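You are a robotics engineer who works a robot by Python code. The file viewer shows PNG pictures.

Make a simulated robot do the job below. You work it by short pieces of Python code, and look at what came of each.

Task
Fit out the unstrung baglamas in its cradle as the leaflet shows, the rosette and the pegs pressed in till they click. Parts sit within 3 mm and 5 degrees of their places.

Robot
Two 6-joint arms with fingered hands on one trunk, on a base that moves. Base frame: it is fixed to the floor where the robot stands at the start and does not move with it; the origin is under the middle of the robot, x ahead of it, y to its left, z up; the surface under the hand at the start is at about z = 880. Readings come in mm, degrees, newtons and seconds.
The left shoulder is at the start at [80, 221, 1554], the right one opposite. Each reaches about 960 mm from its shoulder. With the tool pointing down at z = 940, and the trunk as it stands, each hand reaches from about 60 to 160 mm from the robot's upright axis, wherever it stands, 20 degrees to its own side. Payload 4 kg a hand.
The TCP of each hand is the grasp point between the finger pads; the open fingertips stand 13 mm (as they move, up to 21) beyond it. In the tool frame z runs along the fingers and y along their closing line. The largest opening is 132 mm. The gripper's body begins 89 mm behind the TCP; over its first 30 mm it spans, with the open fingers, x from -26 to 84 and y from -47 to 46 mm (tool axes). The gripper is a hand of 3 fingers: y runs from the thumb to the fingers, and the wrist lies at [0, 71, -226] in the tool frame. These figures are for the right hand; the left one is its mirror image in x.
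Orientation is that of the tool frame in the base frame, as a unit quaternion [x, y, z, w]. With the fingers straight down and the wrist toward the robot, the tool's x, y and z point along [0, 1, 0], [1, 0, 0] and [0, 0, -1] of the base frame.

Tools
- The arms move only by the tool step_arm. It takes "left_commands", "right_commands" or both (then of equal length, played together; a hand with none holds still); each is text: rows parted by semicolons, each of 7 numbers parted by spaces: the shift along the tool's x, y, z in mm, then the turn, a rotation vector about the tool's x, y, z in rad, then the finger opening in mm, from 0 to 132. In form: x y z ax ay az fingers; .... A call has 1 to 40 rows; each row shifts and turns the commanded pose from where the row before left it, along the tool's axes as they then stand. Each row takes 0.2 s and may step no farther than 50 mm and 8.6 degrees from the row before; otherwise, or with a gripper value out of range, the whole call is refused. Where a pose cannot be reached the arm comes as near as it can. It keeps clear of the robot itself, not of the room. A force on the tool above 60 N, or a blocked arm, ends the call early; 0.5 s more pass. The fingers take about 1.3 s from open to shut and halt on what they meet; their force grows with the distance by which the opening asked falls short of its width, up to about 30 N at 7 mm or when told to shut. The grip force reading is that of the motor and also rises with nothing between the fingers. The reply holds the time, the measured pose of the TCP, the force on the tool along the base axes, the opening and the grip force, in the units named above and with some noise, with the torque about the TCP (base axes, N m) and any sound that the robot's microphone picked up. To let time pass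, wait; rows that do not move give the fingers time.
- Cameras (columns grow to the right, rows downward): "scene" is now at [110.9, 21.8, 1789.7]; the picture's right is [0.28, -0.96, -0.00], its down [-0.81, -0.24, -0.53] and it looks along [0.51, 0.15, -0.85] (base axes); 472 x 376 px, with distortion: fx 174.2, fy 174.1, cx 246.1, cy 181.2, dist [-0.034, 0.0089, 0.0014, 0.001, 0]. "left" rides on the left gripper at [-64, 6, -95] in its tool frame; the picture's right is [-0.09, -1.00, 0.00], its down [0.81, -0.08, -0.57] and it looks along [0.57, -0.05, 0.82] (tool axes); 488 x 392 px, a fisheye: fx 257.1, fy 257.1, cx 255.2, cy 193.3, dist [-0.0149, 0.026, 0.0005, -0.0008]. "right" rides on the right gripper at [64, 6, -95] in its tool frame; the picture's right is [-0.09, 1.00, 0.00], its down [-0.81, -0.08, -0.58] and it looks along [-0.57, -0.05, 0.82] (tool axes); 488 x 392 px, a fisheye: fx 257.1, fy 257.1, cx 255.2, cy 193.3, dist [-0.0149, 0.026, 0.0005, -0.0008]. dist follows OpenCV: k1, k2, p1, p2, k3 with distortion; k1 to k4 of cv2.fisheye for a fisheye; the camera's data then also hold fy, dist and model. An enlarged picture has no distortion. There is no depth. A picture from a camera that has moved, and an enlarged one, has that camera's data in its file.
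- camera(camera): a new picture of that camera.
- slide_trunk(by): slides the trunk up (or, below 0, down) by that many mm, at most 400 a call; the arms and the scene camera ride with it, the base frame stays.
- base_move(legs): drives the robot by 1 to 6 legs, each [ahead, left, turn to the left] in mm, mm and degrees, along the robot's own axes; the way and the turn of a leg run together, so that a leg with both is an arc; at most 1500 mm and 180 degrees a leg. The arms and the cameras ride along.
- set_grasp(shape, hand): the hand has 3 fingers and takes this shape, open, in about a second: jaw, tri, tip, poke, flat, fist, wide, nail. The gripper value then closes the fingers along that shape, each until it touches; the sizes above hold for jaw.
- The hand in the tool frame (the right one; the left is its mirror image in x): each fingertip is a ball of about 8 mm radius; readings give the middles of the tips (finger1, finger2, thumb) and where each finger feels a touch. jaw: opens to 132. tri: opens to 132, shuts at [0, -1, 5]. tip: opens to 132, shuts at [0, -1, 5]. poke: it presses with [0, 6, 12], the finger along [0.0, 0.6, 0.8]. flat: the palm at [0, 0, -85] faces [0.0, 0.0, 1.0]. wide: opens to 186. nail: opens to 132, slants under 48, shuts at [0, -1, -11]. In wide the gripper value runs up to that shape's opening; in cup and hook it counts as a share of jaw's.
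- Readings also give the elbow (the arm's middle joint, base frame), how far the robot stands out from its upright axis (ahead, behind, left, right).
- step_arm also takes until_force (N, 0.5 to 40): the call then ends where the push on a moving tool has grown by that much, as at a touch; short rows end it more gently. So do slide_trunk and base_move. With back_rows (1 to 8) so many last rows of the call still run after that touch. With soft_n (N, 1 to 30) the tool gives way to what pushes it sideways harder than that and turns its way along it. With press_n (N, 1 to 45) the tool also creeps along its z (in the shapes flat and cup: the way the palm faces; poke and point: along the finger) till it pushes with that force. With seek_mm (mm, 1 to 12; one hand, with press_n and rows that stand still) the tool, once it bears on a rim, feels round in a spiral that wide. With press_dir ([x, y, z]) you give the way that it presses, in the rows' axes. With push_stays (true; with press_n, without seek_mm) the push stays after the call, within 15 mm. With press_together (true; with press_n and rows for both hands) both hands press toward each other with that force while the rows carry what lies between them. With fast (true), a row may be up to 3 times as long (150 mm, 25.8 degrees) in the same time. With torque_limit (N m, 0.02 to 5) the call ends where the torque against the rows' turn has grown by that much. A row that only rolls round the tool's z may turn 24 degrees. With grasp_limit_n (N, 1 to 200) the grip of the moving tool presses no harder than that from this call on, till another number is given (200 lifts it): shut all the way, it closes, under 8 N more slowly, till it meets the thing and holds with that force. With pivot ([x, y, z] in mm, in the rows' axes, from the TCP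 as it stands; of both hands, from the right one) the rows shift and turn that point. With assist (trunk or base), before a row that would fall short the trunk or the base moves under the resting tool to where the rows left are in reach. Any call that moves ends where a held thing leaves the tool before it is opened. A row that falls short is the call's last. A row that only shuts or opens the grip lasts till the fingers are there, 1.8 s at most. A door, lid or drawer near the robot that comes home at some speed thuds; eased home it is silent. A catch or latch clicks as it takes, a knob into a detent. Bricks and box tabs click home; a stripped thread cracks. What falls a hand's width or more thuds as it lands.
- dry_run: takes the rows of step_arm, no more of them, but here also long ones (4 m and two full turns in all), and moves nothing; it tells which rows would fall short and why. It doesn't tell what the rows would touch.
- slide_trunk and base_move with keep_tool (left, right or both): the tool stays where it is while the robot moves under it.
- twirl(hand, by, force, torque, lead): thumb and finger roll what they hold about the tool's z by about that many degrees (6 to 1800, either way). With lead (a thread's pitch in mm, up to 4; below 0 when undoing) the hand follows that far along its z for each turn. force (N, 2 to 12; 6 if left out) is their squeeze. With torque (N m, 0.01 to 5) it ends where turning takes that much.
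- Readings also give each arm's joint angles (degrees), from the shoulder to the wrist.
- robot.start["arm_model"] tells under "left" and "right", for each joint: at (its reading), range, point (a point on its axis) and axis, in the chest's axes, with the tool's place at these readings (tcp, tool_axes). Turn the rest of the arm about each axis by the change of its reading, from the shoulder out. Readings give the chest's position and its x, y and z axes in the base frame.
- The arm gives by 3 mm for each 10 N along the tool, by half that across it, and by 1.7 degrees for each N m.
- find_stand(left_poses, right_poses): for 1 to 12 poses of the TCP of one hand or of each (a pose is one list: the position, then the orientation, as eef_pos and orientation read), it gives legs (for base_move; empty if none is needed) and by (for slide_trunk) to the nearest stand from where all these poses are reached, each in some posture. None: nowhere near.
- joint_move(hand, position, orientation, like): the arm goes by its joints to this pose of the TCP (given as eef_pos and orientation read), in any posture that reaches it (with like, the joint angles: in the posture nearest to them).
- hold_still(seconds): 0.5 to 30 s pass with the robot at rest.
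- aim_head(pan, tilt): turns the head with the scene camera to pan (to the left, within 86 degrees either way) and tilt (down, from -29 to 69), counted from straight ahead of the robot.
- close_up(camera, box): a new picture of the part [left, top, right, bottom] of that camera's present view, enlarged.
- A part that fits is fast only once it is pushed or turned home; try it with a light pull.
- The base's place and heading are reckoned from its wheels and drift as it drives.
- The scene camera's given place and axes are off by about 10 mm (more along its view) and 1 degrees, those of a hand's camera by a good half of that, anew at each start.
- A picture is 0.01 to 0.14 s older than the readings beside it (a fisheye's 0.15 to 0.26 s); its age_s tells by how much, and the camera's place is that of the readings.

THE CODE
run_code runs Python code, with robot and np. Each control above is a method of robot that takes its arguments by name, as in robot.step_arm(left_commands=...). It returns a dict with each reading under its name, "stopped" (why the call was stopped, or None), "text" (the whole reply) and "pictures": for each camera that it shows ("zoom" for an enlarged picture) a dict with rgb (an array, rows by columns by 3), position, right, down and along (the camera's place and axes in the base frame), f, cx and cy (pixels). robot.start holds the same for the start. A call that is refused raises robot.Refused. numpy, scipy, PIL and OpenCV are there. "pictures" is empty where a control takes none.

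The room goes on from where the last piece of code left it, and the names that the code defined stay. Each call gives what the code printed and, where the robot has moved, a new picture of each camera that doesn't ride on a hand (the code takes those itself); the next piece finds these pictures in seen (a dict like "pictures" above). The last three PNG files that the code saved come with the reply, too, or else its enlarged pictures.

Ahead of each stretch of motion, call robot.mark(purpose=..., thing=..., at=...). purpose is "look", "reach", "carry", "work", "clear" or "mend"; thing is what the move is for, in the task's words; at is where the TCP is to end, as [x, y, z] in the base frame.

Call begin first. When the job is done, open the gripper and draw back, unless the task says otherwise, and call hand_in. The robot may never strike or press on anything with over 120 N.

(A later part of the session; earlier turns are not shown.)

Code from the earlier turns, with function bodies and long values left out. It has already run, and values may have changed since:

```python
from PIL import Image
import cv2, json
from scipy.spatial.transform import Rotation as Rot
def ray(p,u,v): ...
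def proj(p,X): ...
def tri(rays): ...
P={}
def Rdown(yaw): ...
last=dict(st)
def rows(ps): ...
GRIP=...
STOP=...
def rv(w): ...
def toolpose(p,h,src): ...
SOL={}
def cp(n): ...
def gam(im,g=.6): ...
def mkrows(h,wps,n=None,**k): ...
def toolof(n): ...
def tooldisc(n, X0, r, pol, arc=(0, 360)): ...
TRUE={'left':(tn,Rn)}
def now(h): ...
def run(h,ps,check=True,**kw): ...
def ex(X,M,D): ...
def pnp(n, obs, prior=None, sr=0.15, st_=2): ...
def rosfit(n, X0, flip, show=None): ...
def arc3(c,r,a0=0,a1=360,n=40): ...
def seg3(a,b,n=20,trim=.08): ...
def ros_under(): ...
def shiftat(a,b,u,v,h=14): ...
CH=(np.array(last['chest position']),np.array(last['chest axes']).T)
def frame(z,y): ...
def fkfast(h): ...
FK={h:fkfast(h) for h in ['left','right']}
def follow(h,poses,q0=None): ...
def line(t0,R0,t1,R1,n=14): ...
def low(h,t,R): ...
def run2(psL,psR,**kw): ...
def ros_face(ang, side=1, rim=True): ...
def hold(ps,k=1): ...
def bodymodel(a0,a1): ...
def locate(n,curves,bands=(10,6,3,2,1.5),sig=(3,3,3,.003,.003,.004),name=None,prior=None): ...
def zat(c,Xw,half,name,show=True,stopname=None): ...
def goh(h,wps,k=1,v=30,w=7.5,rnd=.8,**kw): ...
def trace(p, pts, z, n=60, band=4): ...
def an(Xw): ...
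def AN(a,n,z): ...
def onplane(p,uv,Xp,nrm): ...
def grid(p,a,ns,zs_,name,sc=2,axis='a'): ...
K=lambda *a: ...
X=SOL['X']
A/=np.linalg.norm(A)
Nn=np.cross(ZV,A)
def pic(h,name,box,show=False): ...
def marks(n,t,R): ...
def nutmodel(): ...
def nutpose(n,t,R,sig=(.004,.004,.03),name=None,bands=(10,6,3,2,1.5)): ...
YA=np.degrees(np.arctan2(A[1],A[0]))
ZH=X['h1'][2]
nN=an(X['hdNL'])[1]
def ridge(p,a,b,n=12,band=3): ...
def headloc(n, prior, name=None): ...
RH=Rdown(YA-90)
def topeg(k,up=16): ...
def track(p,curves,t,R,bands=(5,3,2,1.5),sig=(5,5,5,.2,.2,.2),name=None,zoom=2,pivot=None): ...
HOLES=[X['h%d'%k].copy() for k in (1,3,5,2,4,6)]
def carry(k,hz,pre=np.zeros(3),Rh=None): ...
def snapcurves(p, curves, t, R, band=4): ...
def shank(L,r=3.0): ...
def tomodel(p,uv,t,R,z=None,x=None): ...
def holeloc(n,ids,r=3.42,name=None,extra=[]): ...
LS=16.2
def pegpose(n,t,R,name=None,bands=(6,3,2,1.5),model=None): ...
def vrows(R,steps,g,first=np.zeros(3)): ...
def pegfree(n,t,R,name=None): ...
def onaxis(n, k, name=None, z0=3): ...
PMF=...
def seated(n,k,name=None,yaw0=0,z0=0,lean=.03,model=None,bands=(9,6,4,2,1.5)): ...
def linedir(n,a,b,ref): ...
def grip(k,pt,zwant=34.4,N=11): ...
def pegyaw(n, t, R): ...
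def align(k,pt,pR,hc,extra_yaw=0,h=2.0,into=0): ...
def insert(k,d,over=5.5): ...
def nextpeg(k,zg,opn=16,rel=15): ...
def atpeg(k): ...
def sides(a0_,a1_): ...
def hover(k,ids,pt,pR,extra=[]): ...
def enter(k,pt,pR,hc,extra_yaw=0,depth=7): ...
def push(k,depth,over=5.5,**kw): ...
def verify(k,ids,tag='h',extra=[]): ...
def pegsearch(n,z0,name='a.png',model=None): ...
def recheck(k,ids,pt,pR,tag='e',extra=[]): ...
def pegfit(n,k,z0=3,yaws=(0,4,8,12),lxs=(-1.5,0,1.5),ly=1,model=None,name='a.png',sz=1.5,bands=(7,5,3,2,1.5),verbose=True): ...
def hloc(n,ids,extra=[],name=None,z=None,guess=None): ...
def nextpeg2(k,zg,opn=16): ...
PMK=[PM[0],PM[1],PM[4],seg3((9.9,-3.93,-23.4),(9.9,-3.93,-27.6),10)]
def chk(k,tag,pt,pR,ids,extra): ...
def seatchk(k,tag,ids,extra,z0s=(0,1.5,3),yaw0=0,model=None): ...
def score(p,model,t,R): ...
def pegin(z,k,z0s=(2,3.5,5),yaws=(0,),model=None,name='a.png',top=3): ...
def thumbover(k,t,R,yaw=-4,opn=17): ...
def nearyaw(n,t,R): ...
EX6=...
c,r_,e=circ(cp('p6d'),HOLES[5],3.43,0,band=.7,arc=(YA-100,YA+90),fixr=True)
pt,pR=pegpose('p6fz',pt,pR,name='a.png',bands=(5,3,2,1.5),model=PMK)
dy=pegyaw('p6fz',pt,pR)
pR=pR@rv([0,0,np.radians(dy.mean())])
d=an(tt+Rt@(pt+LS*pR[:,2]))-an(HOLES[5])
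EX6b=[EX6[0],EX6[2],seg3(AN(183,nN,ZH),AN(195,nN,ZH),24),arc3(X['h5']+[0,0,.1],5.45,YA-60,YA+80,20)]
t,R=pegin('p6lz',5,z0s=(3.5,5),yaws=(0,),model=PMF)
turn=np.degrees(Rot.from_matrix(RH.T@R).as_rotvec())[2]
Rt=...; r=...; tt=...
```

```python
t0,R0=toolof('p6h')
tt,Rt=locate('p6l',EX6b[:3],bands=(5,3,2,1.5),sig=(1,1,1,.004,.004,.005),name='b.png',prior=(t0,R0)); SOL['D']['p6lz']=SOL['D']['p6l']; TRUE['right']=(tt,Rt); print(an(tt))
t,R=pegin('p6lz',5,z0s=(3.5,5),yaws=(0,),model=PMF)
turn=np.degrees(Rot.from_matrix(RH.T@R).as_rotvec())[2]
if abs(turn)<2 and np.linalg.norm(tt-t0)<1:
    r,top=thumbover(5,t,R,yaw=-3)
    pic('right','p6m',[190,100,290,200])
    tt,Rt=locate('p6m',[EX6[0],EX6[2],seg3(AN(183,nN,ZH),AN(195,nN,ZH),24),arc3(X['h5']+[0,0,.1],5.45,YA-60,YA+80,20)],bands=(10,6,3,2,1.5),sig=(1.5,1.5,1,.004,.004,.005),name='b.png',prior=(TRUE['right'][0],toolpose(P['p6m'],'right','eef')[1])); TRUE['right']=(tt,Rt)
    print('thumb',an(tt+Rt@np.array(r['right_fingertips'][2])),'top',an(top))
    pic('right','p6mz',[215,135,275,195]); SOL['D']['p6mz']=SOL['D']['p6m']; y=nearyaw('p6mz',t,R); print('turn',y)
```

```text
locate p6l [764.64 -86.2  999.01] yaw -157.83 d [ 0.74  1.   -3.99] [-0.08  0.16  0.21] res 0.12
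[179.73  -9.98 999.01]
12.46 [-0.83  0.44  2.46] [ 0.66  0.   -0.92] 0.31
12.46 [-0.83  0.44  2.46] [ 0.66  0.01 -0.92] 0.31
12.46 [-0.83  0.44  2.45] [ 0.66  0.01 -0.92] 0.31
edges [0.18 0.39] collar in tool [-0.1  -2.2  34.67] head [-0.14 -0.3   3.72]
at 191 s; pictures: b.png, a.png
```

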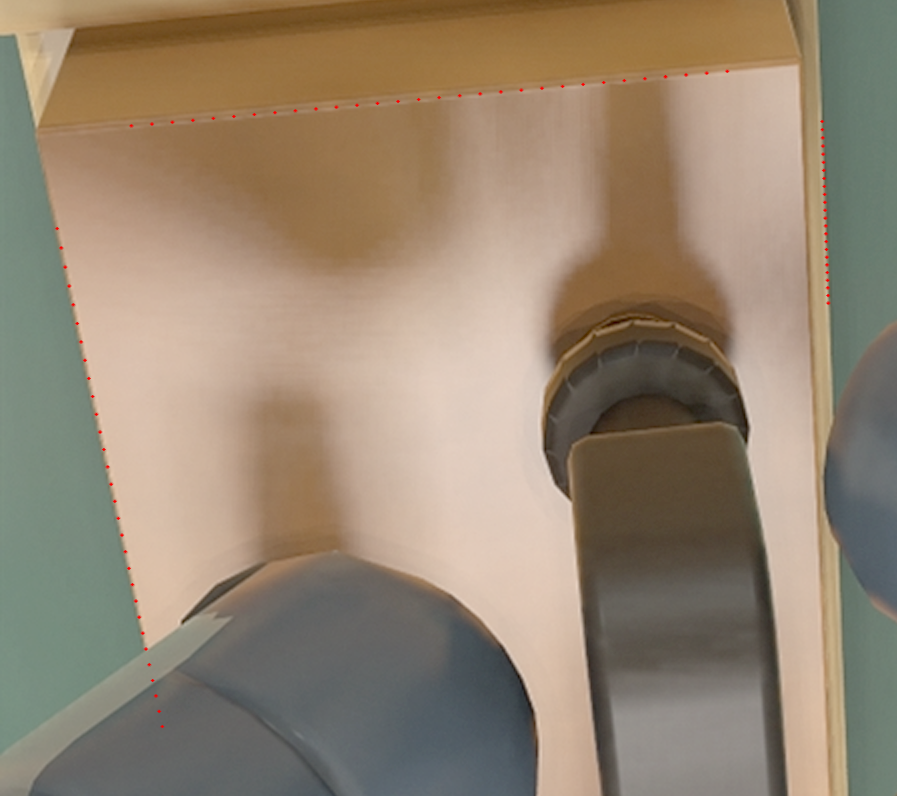

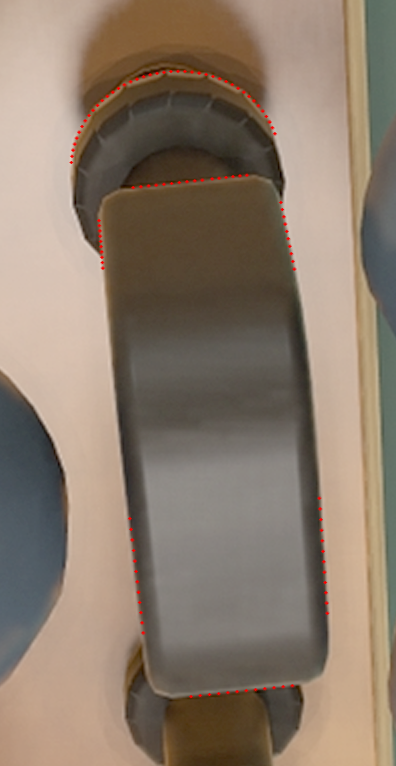

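```python
ptl=Rt.T@(t-tt); pRl=Rt.T@R
tt=t0-0.35*Nn+[0,0,.2]; Rt=R0; TRUE['right']=(tt,Rt); t=tt+Rt@ptl; R=Rt@pRl; print(an(t)-an(HOLES[5]),np.degrees(Rot.from_matrix(RH.T@R).as_rotvec()))
r,top=thumbover(5,t,R,yaw=-3)
pic('right','p6m',[190,100,290,200])
tt,Rt=locate('p6m',[EX6[0],EX6[2],arc3(X['h5']+[0,0,.1],5.45,YA-60,YA+80,20)],bands=(10,6,3,2,1.5),sig=(1.5,1.5,.5,.004,.004,.005),name='b.png',prior=(TRUE['right'][0],toolpose(P['p6m'],'right','eef')[1])); TRUE['right']=(tt,Rt)
print('thumb',an(tt+Rt@np.array(r['right_fingertips'][2])),'top',an(top))
pic('right','p6mz',[215,135,275,195],show=True); SOL['D']['p6mz']=SOL['D']['p6m']; y=nearyaw('p6mz',t,R); print('turn',y)
```

```text
[-0.22 -0.11  4.82] [ 0.71  0.02 -0.81]
t 192.9 stopped: None
right [749.0, -93.4, 1020.2] F [0.2, -0.2, 0.6] T [0.02, 0.01, 0.04] w 16.6 grip 0.1 q [25.9, 14.6, 0.0, 89.5, 18.8, -68.3, 150.9]
  | left_mean force: [-0.05, -0.09, 0.19]
  | right_mean force: [0.29, -0.01, 0.43]
expected [ 749.05  -93.81 1019.22] -155.65
locate p6m [ 749.66  -92.94 1018.63] yaw -156.18 d [ 0.66  0.46 -1.57] [-0.18  0.01  0.06] res 0.13
thumb [ 180.06   -9.71 1014.92] top [ 180.23  -10.5  1002.71]
turn -0.34388257167899017
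at 193 s; pictures: scene, b.png, p6mz.png
```

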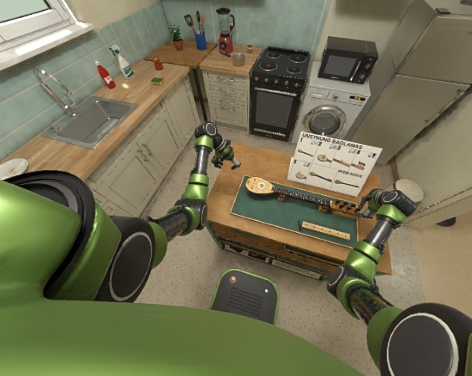

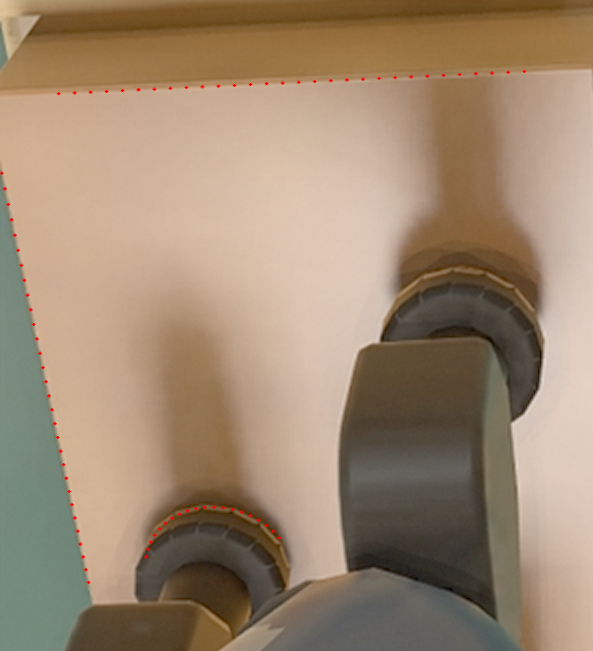

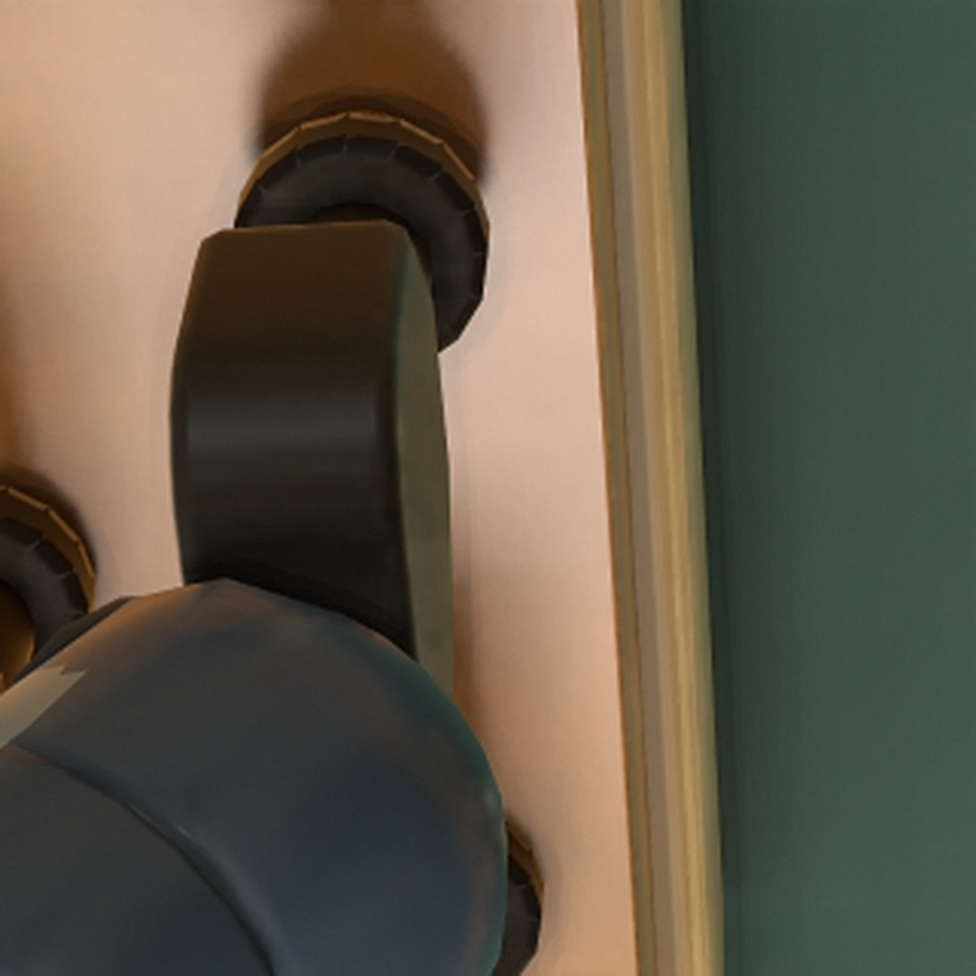

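```python
r=run('right',vrows(Rt,[2.5,2,2,2,2,2,2,2,1.5,1,-4,-5],17,-1.0*Nn),until_force=17,back_rows=2)
print(r['right_gripper_width'],r['right_fingertips'],r.get('right_touch'))
pic('right','p6n',[170,90,310,230],show=True)
```

```text
t 196.6 stopped: None
right [748.6, -94.2, 1016.5] F [0.3, -0.4, 0.0] T [-0.02, 0.02, 0.02] w 17.4 grip 0.0 q [26.0, 14.4, 0.0, 89.1, 19.0, -67.6, 150.6]
  | a touch in row 11; it went on from row 12
  | heard: snap
expected [ 748.72  -93.33 1008.63] -156.18
17.4 [[11.2, 15.8, 5.2], [-11.1, 16.1, 5.1], [0.3, -19.2, 4.6]] None
at 197 s; pictures: scene, p6n.png
```

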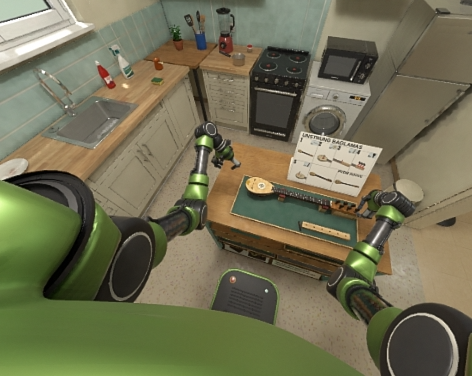

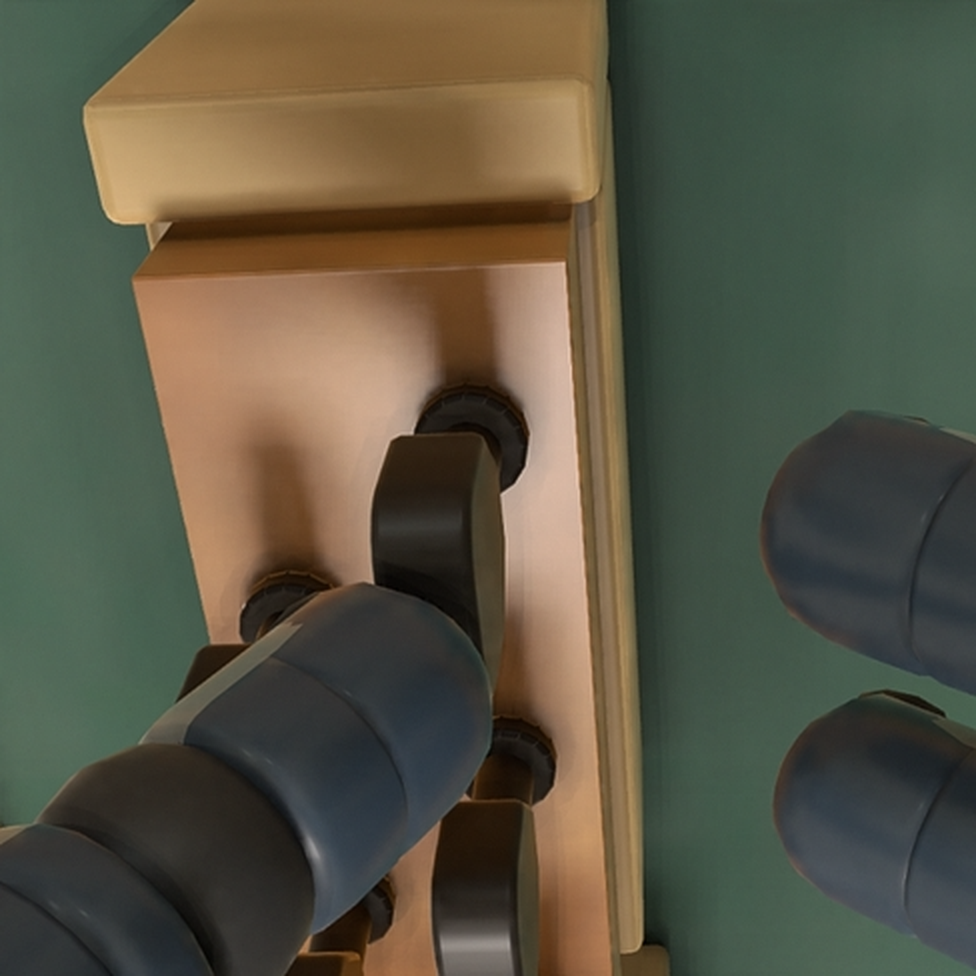

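```python
tt,Rt=locate('p6n',[EX6[0],EX6[2],arc3(X['h6']+[0,0,.1],5.45,YA-60,YA+80,20)],bands=(10,6,3,2,1.5),sig=(1.5,1.5,.7,.004,.004,.005),prior=(np.array([749.2,-93.7,1015.2]),toolpose(P['p6n'],'right','eef')[1])); TRUE['right']=(tt,Rt)
print('turn',nearyaw('p6n',HOLES[5],RH))
B0=np.array([553,103,896.])
cand=[]
for n in P:
    try:
        if n not in STOP: continue
        p=cp(n); uv=proj(p,B0); d=B0-p['position']; H,Wd=p['rgb'].shape[:2]
        if d@p['along']>0 and 0<uv[0]<Wd and 0<uv[1]<H: cand.append((round(p['f']/np.linalg.norm(d),2),n,np.round(uv),np.round(an(p['position']))))
    except Exception as e: pass
for c_ in sorted(cand,key=lambda c:-c[0]): print(c_)
```

```text
locate p6n [ 749.42  -94.57 1015.28] yaw -156.18 d [ 0.82 -0.37 -1.22] [-0.02 -0.    0.07] res 0.1
turn -3.2757488669124376e-05
(np.float64(5.02), 'L3', array([1724.,  966.]), array([-214.,  -33., 1002.]))
(np.float64(3.86), 'L1', array([1533.,  715.]), array([-213.,  -29., 1094.]))
(np.float64(3.86), 'L2', array([1541.,  708.]), array([-214.,  -31., 1095.]))
(np.float64(3.84), 'R12', array([ 351., 1070.]), array([ 133.,  -20., 1019.]))
(np.float64(3.18), 'R2', array([503., 830.]), array([ 133.,  -20., 1115.]))
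(np.float64(3.17), 'R1', array([500., 841.]), array([ 134.,  -19., 1115.]))
(np.float64(3.07), 'p1a', array([140., 187.]), array([ -35.,  -65., 1038.]))
(np.float64(2.84), 'p2a', array([ 15., 197.]), array([   5.,  -65., 1038.]))
(np.float64(2.75), 'l1_bridge', array([ 64., 249.]), array([-213.,  -29., 1094.]))
(np.float64(2.64), 'L5', array([1460., 1100.]), array([-338.,   58., 1104.]))
(np.float64(2.64), 'L6', array([1462., 1100.]), array([-338.,   58., 1103.]))
(np.float64(1.46), 's_rack', array([ 56., 205.]), array([-154., -580., 1796.]))
(np.float64(1.4), 'p4u', array([434., 451.]), array([ 169.,  -18., 1105.]))
(np.float64(1.38), 'p4t', array([425., 445.]), array([ 171.,  -19., 1111.]))
(np.float64(1.3), 's_mid', array([331., 256.]), array([-154., -580., 1796.]))
(np.float64(1.3), 'p4c', array([456., 466.]), array([ 172.,  -13., 1112.]))
(np.float64(1.29), 'S2a', array([297., 189.]), array([-255., -502., 1796.]))
(np.float64(1.23), 'p2c', array([478., 481.]), array([ 189.,   11., 1111.]))
(np.float64(0.63), 'S2', array([224., 229.]), array([-255., -502., 1796.]))
at 197 s; pictures: none, as the robot has not moved
```

```python
def crop(n,Xw,half_mm=40,out=520,g=.55):
    p=cp(n); uv=proj(p,Xw); s=p['f']/np.linalg.norm(Xw-p['position']); h=int(half_mm*s); x0=int(uv[0])-h; y0=int(uv[1])-h; k=out/(2*h)
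    M=np.array([[k,0,-k*x0+(k-1)/2],[0,k,-k*y0+(k-1)/2]]); im=cv2.warpAffine(np.ascontiguousarray(p['rgb']),M,(out,out),flags=cv2.INTER_CUBIC)
    q=dict(p); q.pop('_G',None); q.update(rgb=im,f=p['f']*k,cx=k*(p['cx']-x0)+(k-1)/2,cy=k*(p['cy']-y0)+(k-1)/2)
    if 'fy' in p: q['fy']=p['fy']*k
    return q
CR={n:crop(n,B0) for n in ['L3','L2','l1_bridge','p1a','p2a','R1','R12','L5']}
ims=[gam(CR[n]['rgb'],.55) for n in CR]
Image.fromarray(np.vstack([np.hstack(ims[:2]),np.hstack(ims[2:4])])).save('a.png'); Image.fromarray(np.vstack([np.hstack(ims[4:6]),np.hstack(ims[6:8])])).save('b.png')
```

```text
at 197 s; pictures: a.png, b.png
```

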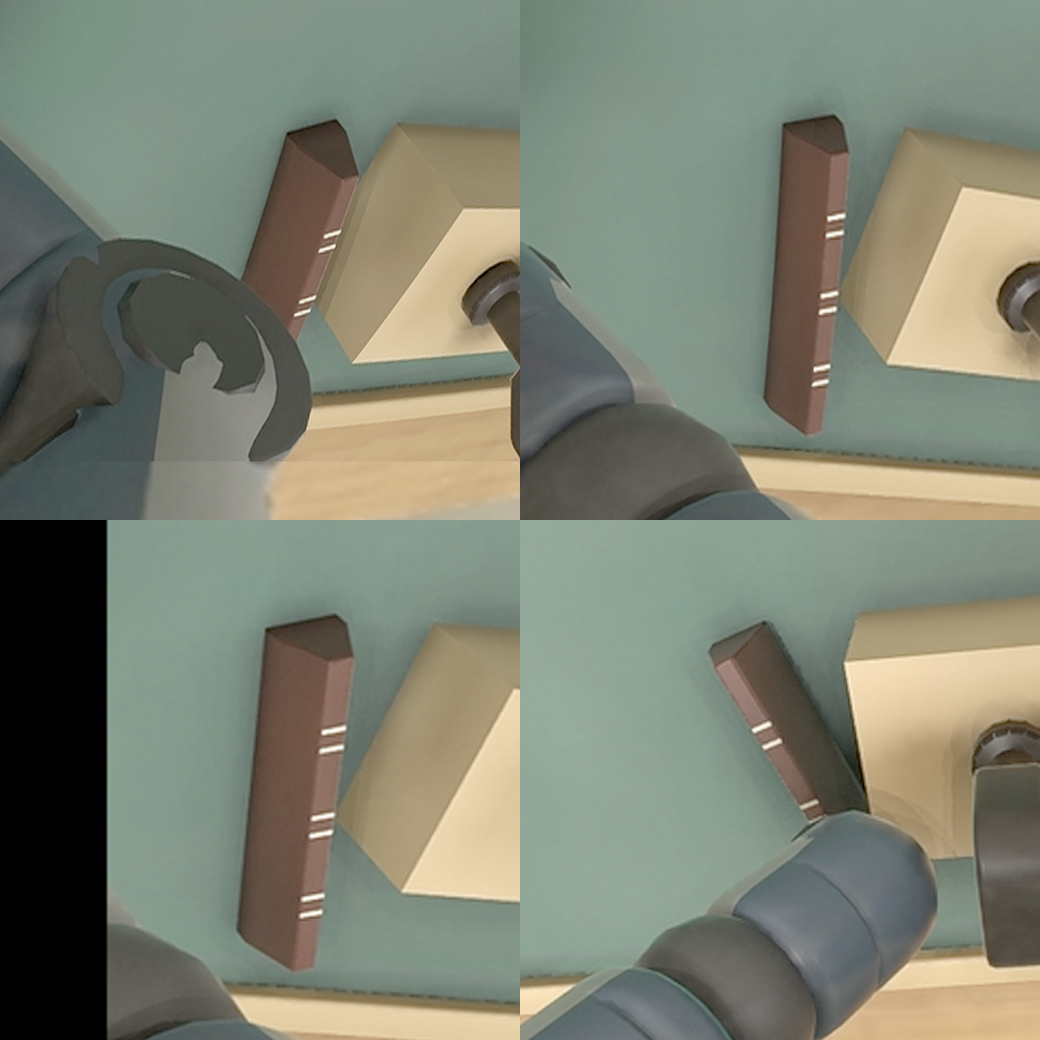

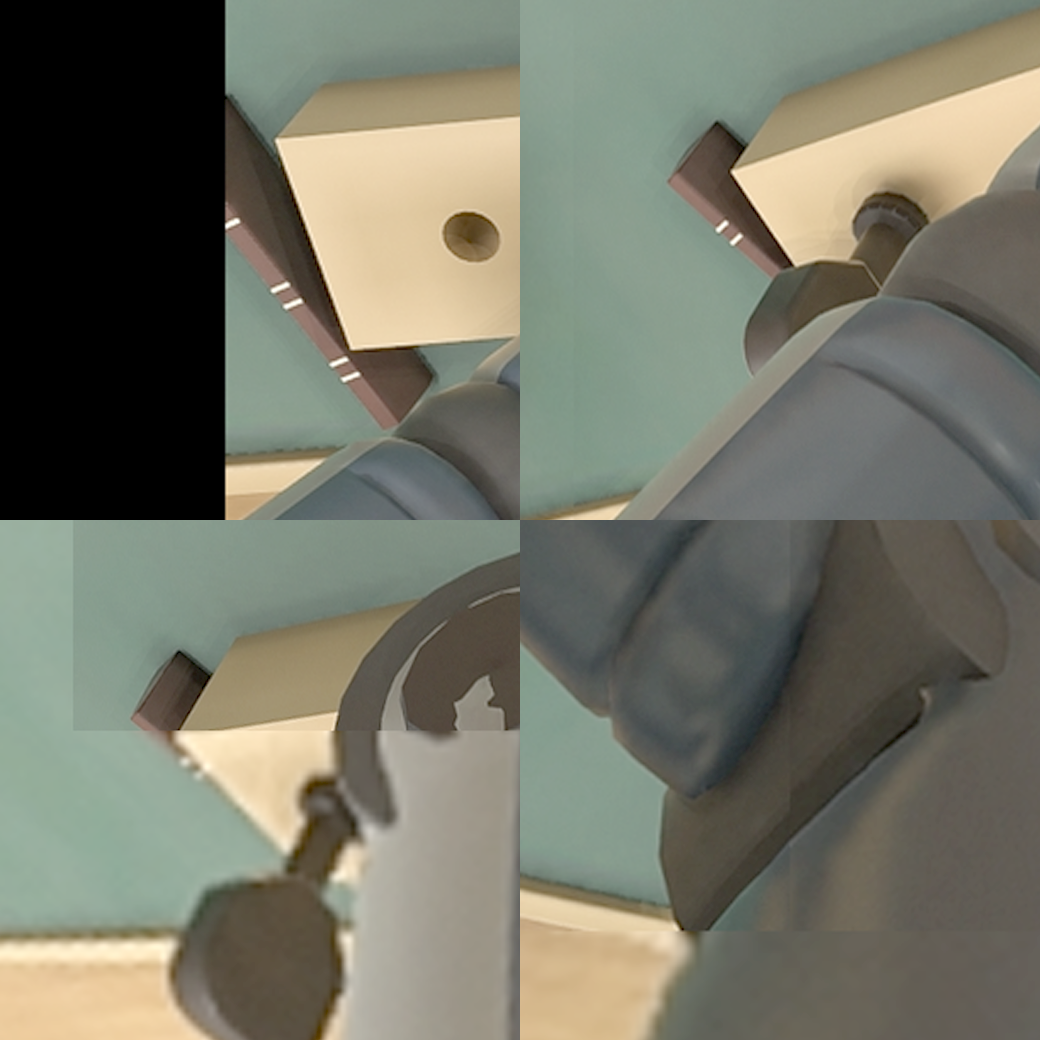

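```python
obs={'m1':[('L3',(333,235)),('L2',(317,218)),('p1a',(241,209)),('R1',(202,227))],
'm2':[('L3',(327,247)),('L2',(315,234)),('p1a',(251,224)),('p2a',(232,223)),('R1',(216,240))],
'm3':[('L3',(308,301)),('L2',(309,296)),('p1a',(290,286)),('p2a',(281,287))],
'm4':[('L3',(302,313)),('L2',(307,311)),('p2a',(293,304))],
'm5':[('L2',(302,369)),('p2a',(339,363))],
'm6':[('L2',(300,383)),('p2a',(350,377))],
'fbR':[('L3',(336,120)),('L2',(316,115)),('p1a',(245,102)),('R1',(197,121))],
'frL':[('L3',(342,180)),('L2',(311,156)),('p1a',(195,147))],
'frR':[('L3',(358,175)),('L2',(329,152)),('p1a',(209,140))],
'fbL':[('L3',(287,133)),('L2',(263,123))]}
BX={}
for k,o in obs.items():
    Xp,e=tri([ray(CR[n],*uv) for n,uv in o]); BX[k]=Xp; print(k,np.round(an(Xp),2),e)
big={n:crop(n,B0,32,1000) for n in ['l1_bridge','p1a','p2a','L3']}
Image.fromarray(gam(big['l1_bridge']['rgb'],.5)).save('a.png'); Image.fromarray(gam(big['p1a']['rgb'],.5)).save('b.png'); Image.fromarray(gam(big['p2a']['rgb'],.5)).save('c.png')
```

```text
m1 [ -72.48 -126.08  903.47] [0.05, 0.02, 0.13, 0.1]
m2 [ -71.61 -128.65  903.24] [0.09, 0.08, 0.14, 0.2, 0.13]
m3 [ -68.23 -138.73  903.39] [0.15, 0.17, 0.09, 0.24]
m4 [ -67.51 -141.34  903.36] [0.08, 0.09, 0.08]
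m5 [ -64.14 -151.33  903.47] [0.03, 0.03]
m6 [ -63.34 -153.87  903.42] [0.03, 0.03]
fbR [ -71.54 -115.1   892.58] [0.09, 0.12, 0.06, 0.04]
frL [ -76.96 -116.99  902.86] [0.04, 0.04, 0.01]
frR [ -74.68 -115.88  903.23] [0.13, 0.15, 0.18]
fbL [ -79.94 -117.66  892.7 ] [0.05, 0.05]
at 197 s; pictures: a.png, b.png, c.png
```

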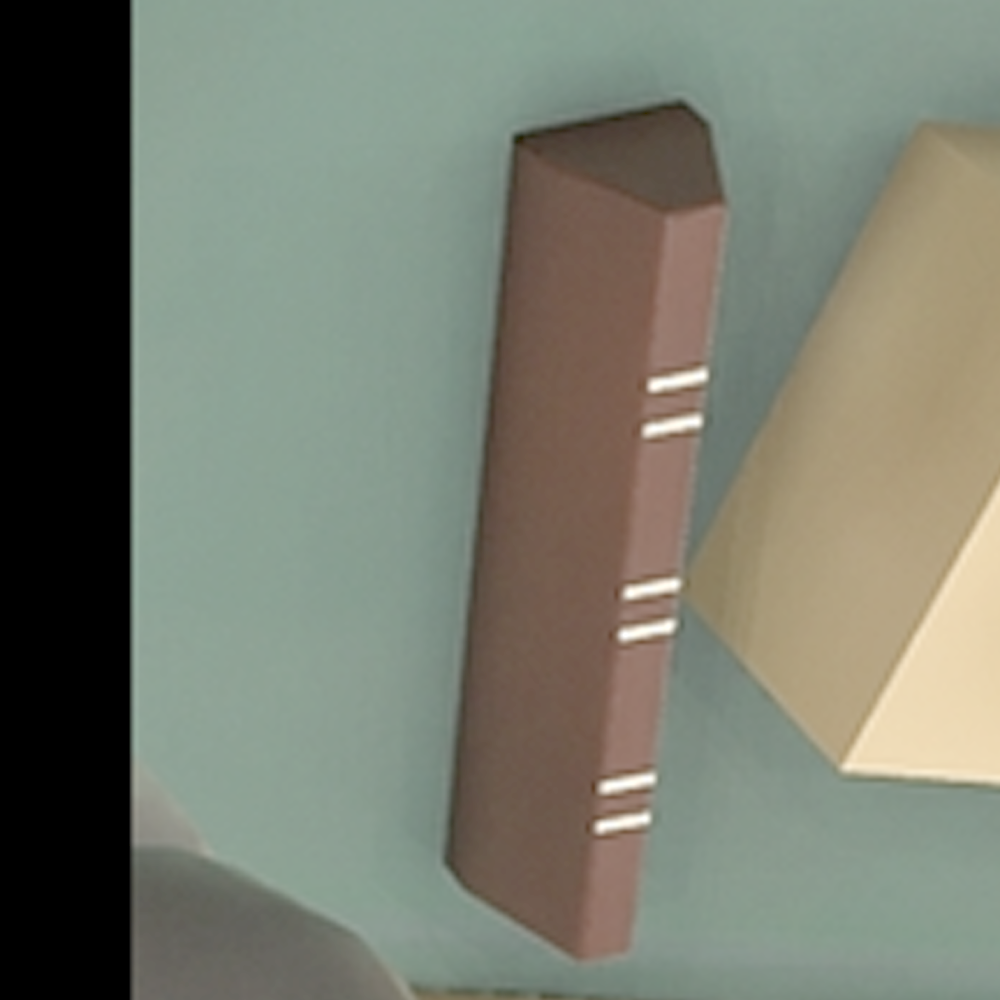

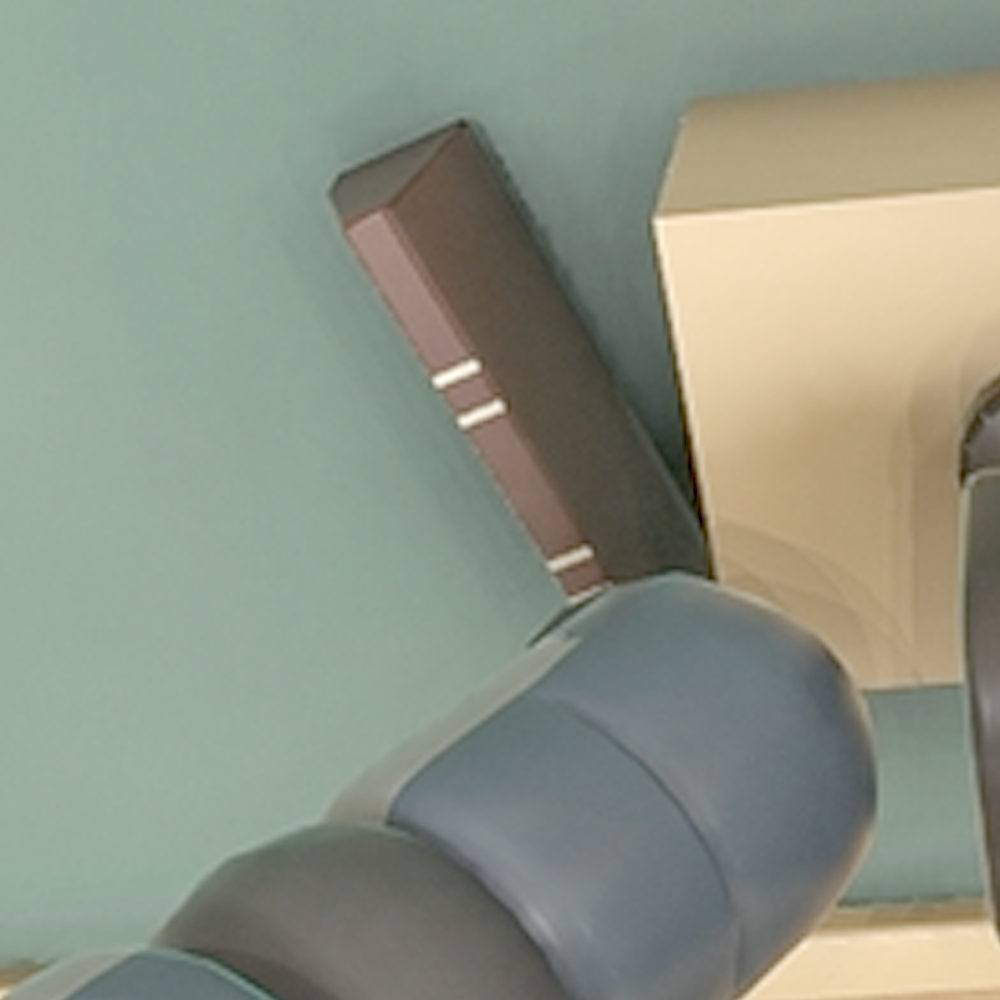

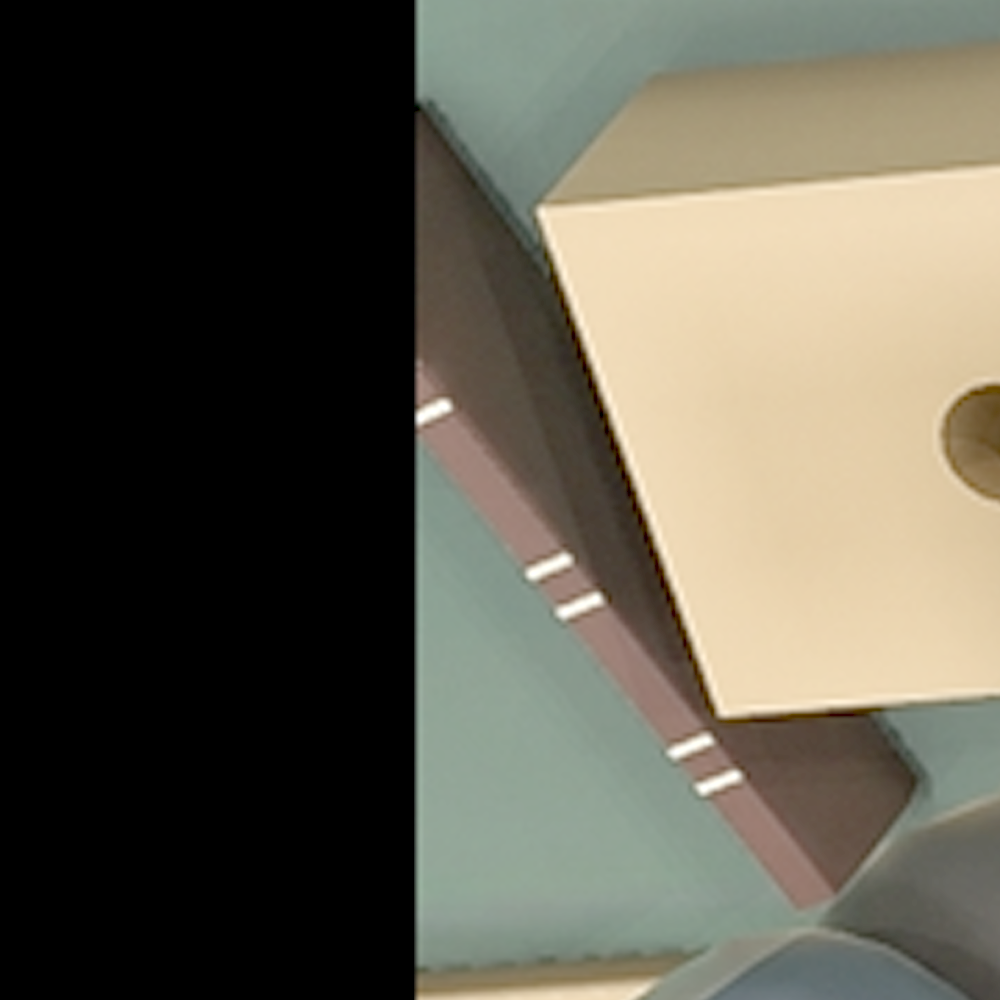

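```python
M_=np.array([BX['m%d'%i] for i in range(1,7)]); BC=M_.mean(0); U=M_[:2].mean(0)-M_[4:].mean(0); U[2]=0; U/=np.linalg.norm(U); V=np.cross(U,[0,0,1.])
print(BC,an(BC),np.degrees(np.arctan2(U[1],U[0])),V@A)
R_=[crop(n,AN(-60,-178,896),40,520) for n in ['L3','L2','p1a','p2a']]
ims=[]
for q in R_:
    im=gam(q['rgb'],.6).copy(); ims.append(im)
Image.fromarray(np.vstack([np.hstack(ims[:2]),np.hstack(ims[2:4])])).save('a.png')
```

```text
[553.4   97.09 903.39] [ -67.89 -140.    903.39] 39.56376439490856 0.9499040499255303
at 197 s; pictures: a.png
```

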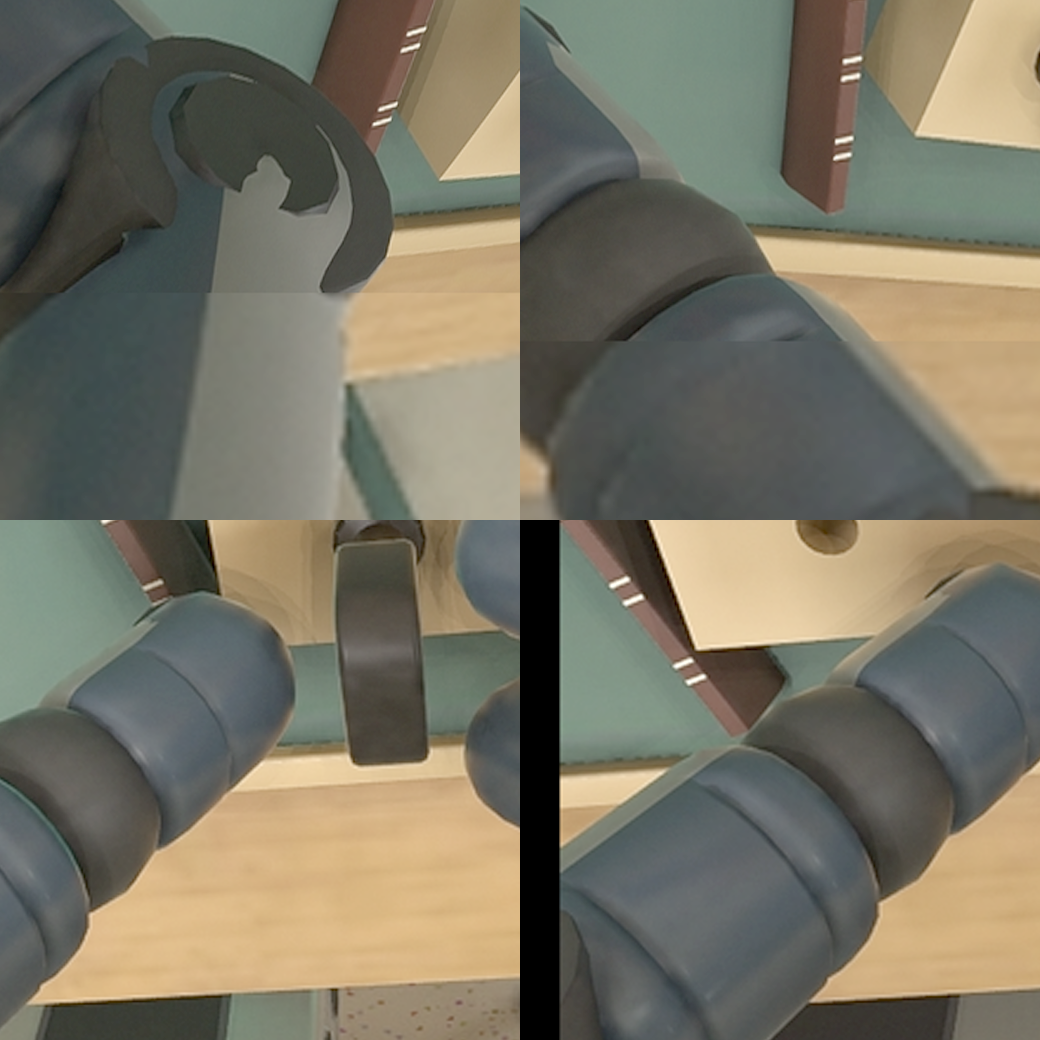

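```python
ZT=892.4
for q,b,t_,o in [(R_[1],(450,240),(450,249),(450,287)),(R_[2],(310,222),(310,231),(310,262)),(R_[3],(80,241),(80,250),(80,286)),(R_[0],(460,209),(460,217),(460,245))]:
    Xb=onplane(q,b,np.array([0,0,ZT]),np.array([0,0,1.])); Xt=onplane(q,t_,Xb,Nn); Xo=onplane(q,o,Xt,np.array([0,0,1.])); print(np.round(an(Xb),1),np.round(an(Xt),1),np.round(an(Xo),1))
q=crop('p2a',AN(-70,-185,894),14,900); Image.fromarray(gam(q['rgb'],.7)).save('a.png')
q=crop('l1_bridge',AN(-50,-170,894),20,900); Image.fromarray(gam(q['rgb'],.7)).save('b.png')
```

```text
[ -23.2 -174.   892.4] [ -24.6 -174.   894.8] [ -20.7 -181.3  894.8]
[ -52.1 -173.9  892.4] [ -52.  -173.9  894.7] [ -52.7 -179.9  894.7]
[ -87.5 -174.2  892.4] [ -86.7 -174.2  894.6] [ -89.1 -181.   894.6]
[ -16.6 -174.4  892.4] [ -17.7 -174.4  894. ] [ -11.4 -181.8  894. ]
at 197 s; pictures: a.png, b.png
```

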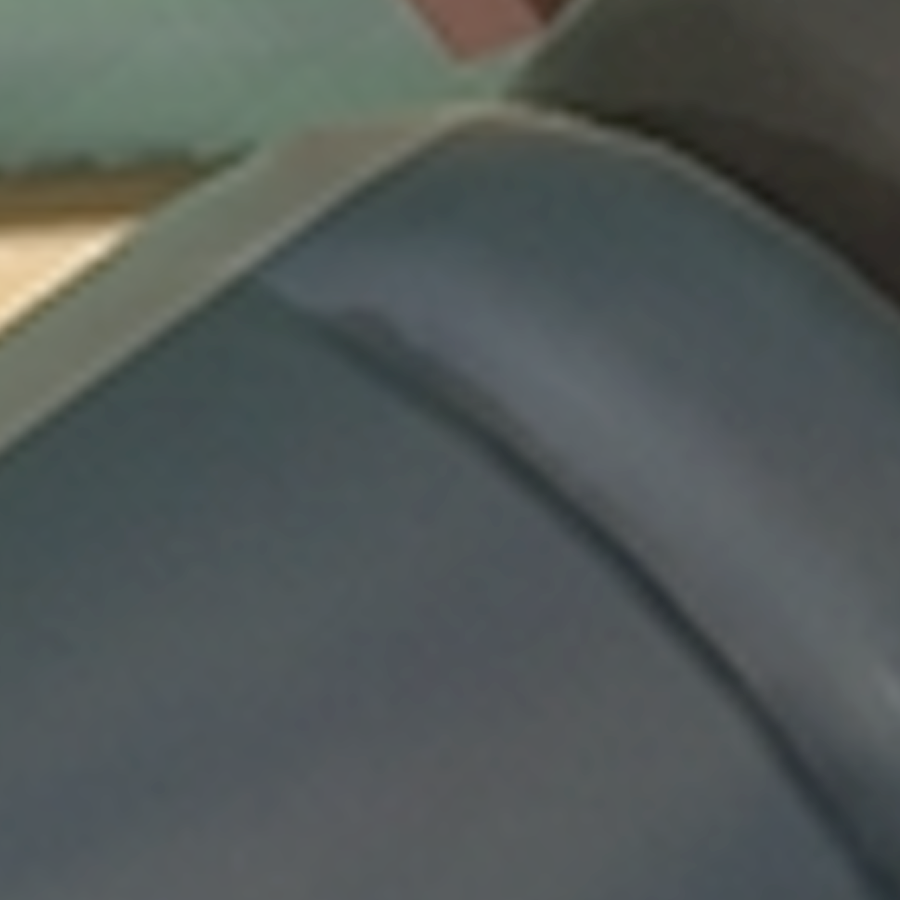

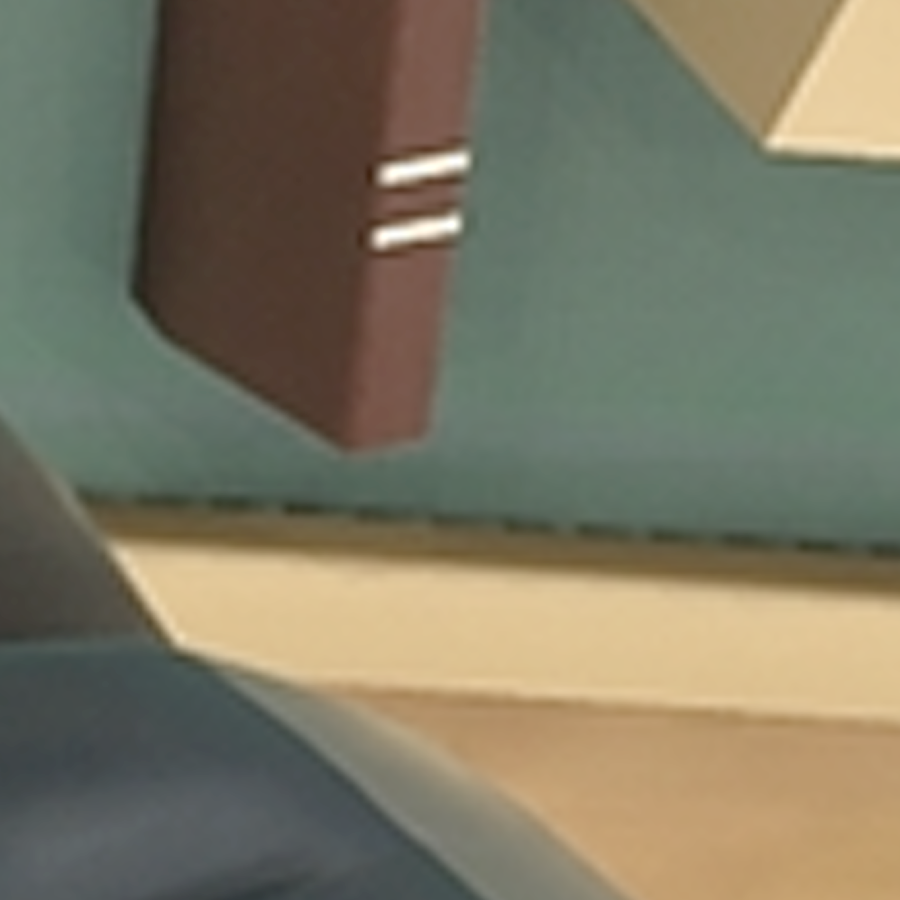

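```python
print(TRUE['left'],GRIP, last['left_joint angles'])
YB=np.degrees(np.arctan2(U[1],U[0])); BB=BC.copy(); BB[2]=ZT
def pinch(w):   # ball centres in the left tool frame, nail shape
    return np.array([0,-w/2-9,-11.]),np.array([-12,w/2+8,-10.])
w0=56; th,fi=pinch(w0); dl=np.degrees(np.arctan2(12,w0+17)); print('offset angle',dl)
RB=Rdown(YB+dl); print('line dir',(RB@(fi-th))/np.linalg.norm(fi-th),U)
hov=BB+[0,0,9+20]-RB@((th+fi)/2)
TGT=AN(-364.9,0,962.1); RT=Rdown(YA+90+10.6)
tL,RL=TRUE['left']
wl=[(AN(-250,-150,1040),Rdown(75),56,34),(hov+[0,0,45]-8*A,RB,56,26),(hov,RB,56,12)]
psL=hold(mkrows('left',wl,w=7.5,rnd=.7),2); q,m=follow('left',psL); print(len(psL),m,np.round(q[-1]))
print(an(tL),an(hov))
print(robot.dry_run(left_commands=rows(psL))['text'])
pl=TGT+[0,0,9]-RT@((th+fi)/2)
q2,m2=follow('left',[(hov-[0,0,20],RB),(hov+[0,0,90],RB),((hov+pl)/2+[0,0,70],RT),(pl+[0,0,20],RT),(pl,RT)],q0=q[-1]); print(m2,np.round(q2))
```

```text
(array([ 511.74,  556.26, 1070.  ]), array([[-0.93, -0.37, -0.  ],
       [-0.37,  0.93,  0.  ],
       [-0.  ,  0.  , -1.  ]])) {'left': 48.00000000000001, 'right': 17.0} [12.5, 25.1, 0.0, 82.4, 42.6, -111.5, 91.3]
offset angle 9.334998463138236
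line dir [ 0.77  0.64 -0.01] [0.77 0.64 0.  ]
26 -0.22226704715733092 [-38.  40.  30.  36. -89.  59.]
[-510.71  -11.62 1070.  ] [ -73.44 -142.33  910.9 ]
every row is in reach
left fingertips at the last pose, as now bent (base frame): [[577.0, 115.0, 921.0], [559.0, 131.0, 920.0], [525.0, 75.0, 922.0]]
-99 []
at 197 s; pictures: scene
```

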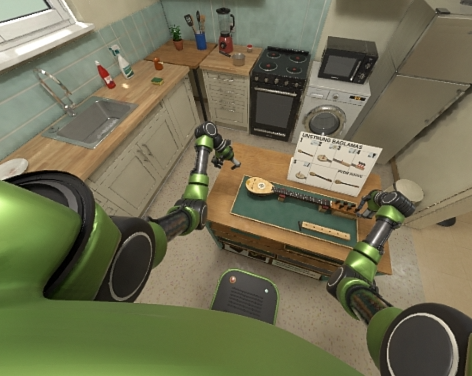

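```python
def ikq(h,t,R,q0,dz=0):
    f,rg=FK[h]; q=np.radians(q0); tl=CH[1].T@(t-CH[0]-[0,0,dz]); Rl=CH[1].T@R
    for k in range(200):
        p,Rq,J=f(q); E=Rl@Rq.T; e=np.r_[tl-p,100*Rot.from_matrix(E).as_rotvec()*2]
        if np.linalg.norm(e)<.05: break
        q=q+np.clip(np.linalg.solve(J.T@J+4*np.eye(6),J.T@e),-.2,.2)
    return np.round(np.degrees(q)),round(np.linalg.norm(e),1)
print(CH[0],an(CH[0]))
pk=hov-[0,0,20]+11*U
for dz in (0,-40,-80):
    print('L',dz,ikq('left',pk,RB,q[-1],dz),ikq('left',pl,RT,[0,20,80,20,-90,10],dz))
RBr=Rdown(YB+dl); 
for dz in (0,):
    print('R',ikq('right',pk,Rdown(YB+dl),[0,20,70,20,-100,-40],dz),ikq('right',pl,RT,[-30,30,60,30,-90,10],dz))
    print('R2',ikq('right',pk,Rdown(YB+180+dl),[0,20,70,0,-60,160],dz),ikq('right',pl,Rdown(YA+270+10.6),[-30,30,60,-30,-70,170],dz))
```

```text
[  56.9   85.3 1554.7] [-237.67 -606.71 1554.7 ]
L 0 (array([-38.,  51.,   5.,  36., -78.,  49.]), np.float64(108.0)) (array([  -8.,   44.,   31.,   12., -113.,   19.]), np.float64(0.0))
L -40 (array([-38.,  38.,  36.,  36., -93.,  61.]), np.float64(0.0)) (array([  -8.,   40.,   45.,   14., -123.,   21.]), np.float64(0.0))
L -80 (array([ -38.,   35.,   49.,   36., -101.,   66.]), np.float64(0.0)) (array([  -8.,   39.,   54.,   15., -130.,   24.]), np.float64(0.0))
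R (array([ -11.,   16.,   66.,  -12., -120.,  -19.]), np.float64(0.0)) (array([ -32.,   65.,   14.,   12., -104.,   22.]), np.float64(261.6))
R2 (array([ -4.,  -6.,  92.,  19., -50., 149.]), np.float64(0.0)) (array([-36.,  33.,  51., -22., -49., 215.]), np.float64(0.0))
at 197 s; pictures: none, as the robot has not moved
```

```python
c0=BB+11*U; c0[2]=891; c1=TGT+[0,0,-1.5]
for s in (-1,1):
    for dz in (0,-40,30):
        print(s,dz,ikq('left',c0,Rdown(YB+180+s*10),[-30,10,80,-20,-50,-130],dz),ikq('left',c1,Rdown(YA+270+s*10.6),[0,10,80,0,-60,-170],dz))
print('thumb near')
for s in (-1,1):
    for dz in (-30,-20,0,15):
        print(s,dz,ikq('left',c0,Rdown(YB+s*10),[-38,38,36,36,-93,61],dz),ikq('left',c1,Rdown(YA+90+s*10.6),[-8,44,31,12,-113,19],dz))
```

```text
-1 0 (array([ -51.,   26.,   51.,  -39.,  -59., -106.]), np.float64(0.0)) (array([ -11.,   14.,   80.,    1.,  -54., -181.]), np.float64(0.0))
-1 -40 (array([ -51.,   23.,   61.,  -37.,  -66., -112.]), np.float64(0.0)) (array([ -11.,   14.,   86.,    1.,  -61., -181.]), np.float64(0.0))
-1 30 (array([ -51.,   29.,   40.,  -43.,  -54., -100.]), np.float64(0.0)) (array([ -11.,   15.,   74.,    1.,  -49., -181.]), np.float64(0.0))
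1 0 (array([-52.,  32.,  41., -42., -70., -87.]), np.float64(0.0)) (array([ -14.,   15.,   79.,  -18.,  -57., -152.]), np.float64(0.0))
1 -40 (array([-52.,  28.,  54., -40., -77., -93.]), np.float64(0.0)) (array([ -14.,   15.,   85.,  -17.,  -64., -154.]), np.float64(0.0))
1 30 (array([-52.,  38.,  24., -46., -62., -78.]), np.float64(0.0)) (array([ -14.,   15.,   73.,  -19.,  -52., -150.]), np.float64(0.0))
thumb near
-1 -30 (array([-39.,  46.,  20.,  27., -97.,  46.]), np.float64(100.5)) (array([ -11.,   42.,   39.,   -0., -122.,   -1.]), np.float64(0.0))
-1 -20 (array([ -39.,   42.,   13.,   28., -100.,   44.]), np.float64(41.2)) (array([ -11.,   43.,   35.,   -0., -119.,   -1.]), np.float64(0.0))
-1 0 (array([ -39.,   41.,   13.,   28., -100.,   45.]), np.float64(62.2)) (array([ -11.,   47.,   25.,   -0., -112.,   -1.]), np.float64(0.0))
-1 15 (array([-39.,  47.,  13.,  26., -93.,  45.]), np.float64(98.3)) (array([ -11.,   56.,    6.,   -0., -100.,   -0.]), np.float64(3.8))
1 -30 (array([-38.,  42.,  27.,  36., -89.,  58.]), np.float64(0.0)) (array([  -8.,   41.,   41.,   14., -120.,   21.]), np.float64(0.0))
1 -20 (array([-38.,  47.,  16.,  36., -83.,  54.]), np.float64(0.0)) (array([  -8.,   42.,   38.,   13., -118.,   20.]), np.float64(0.0))
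1 0 (array([-38.,  41.,  15.,  35., -87.,  57.]), np.float64(33.7)) (array([  -8.,   45.,   29.,   13., -112.,   19.]), np.float64(0.0))
1 15 (array([-38.,  37.,  13.,  35., -91.,  60.]), np.float64(70.9)) (array([  -8.,   50.,   16.,   12., -104.,   17.]), np.float64(0.0))
at 197 s; pictures: none, as the robot has not moved
```

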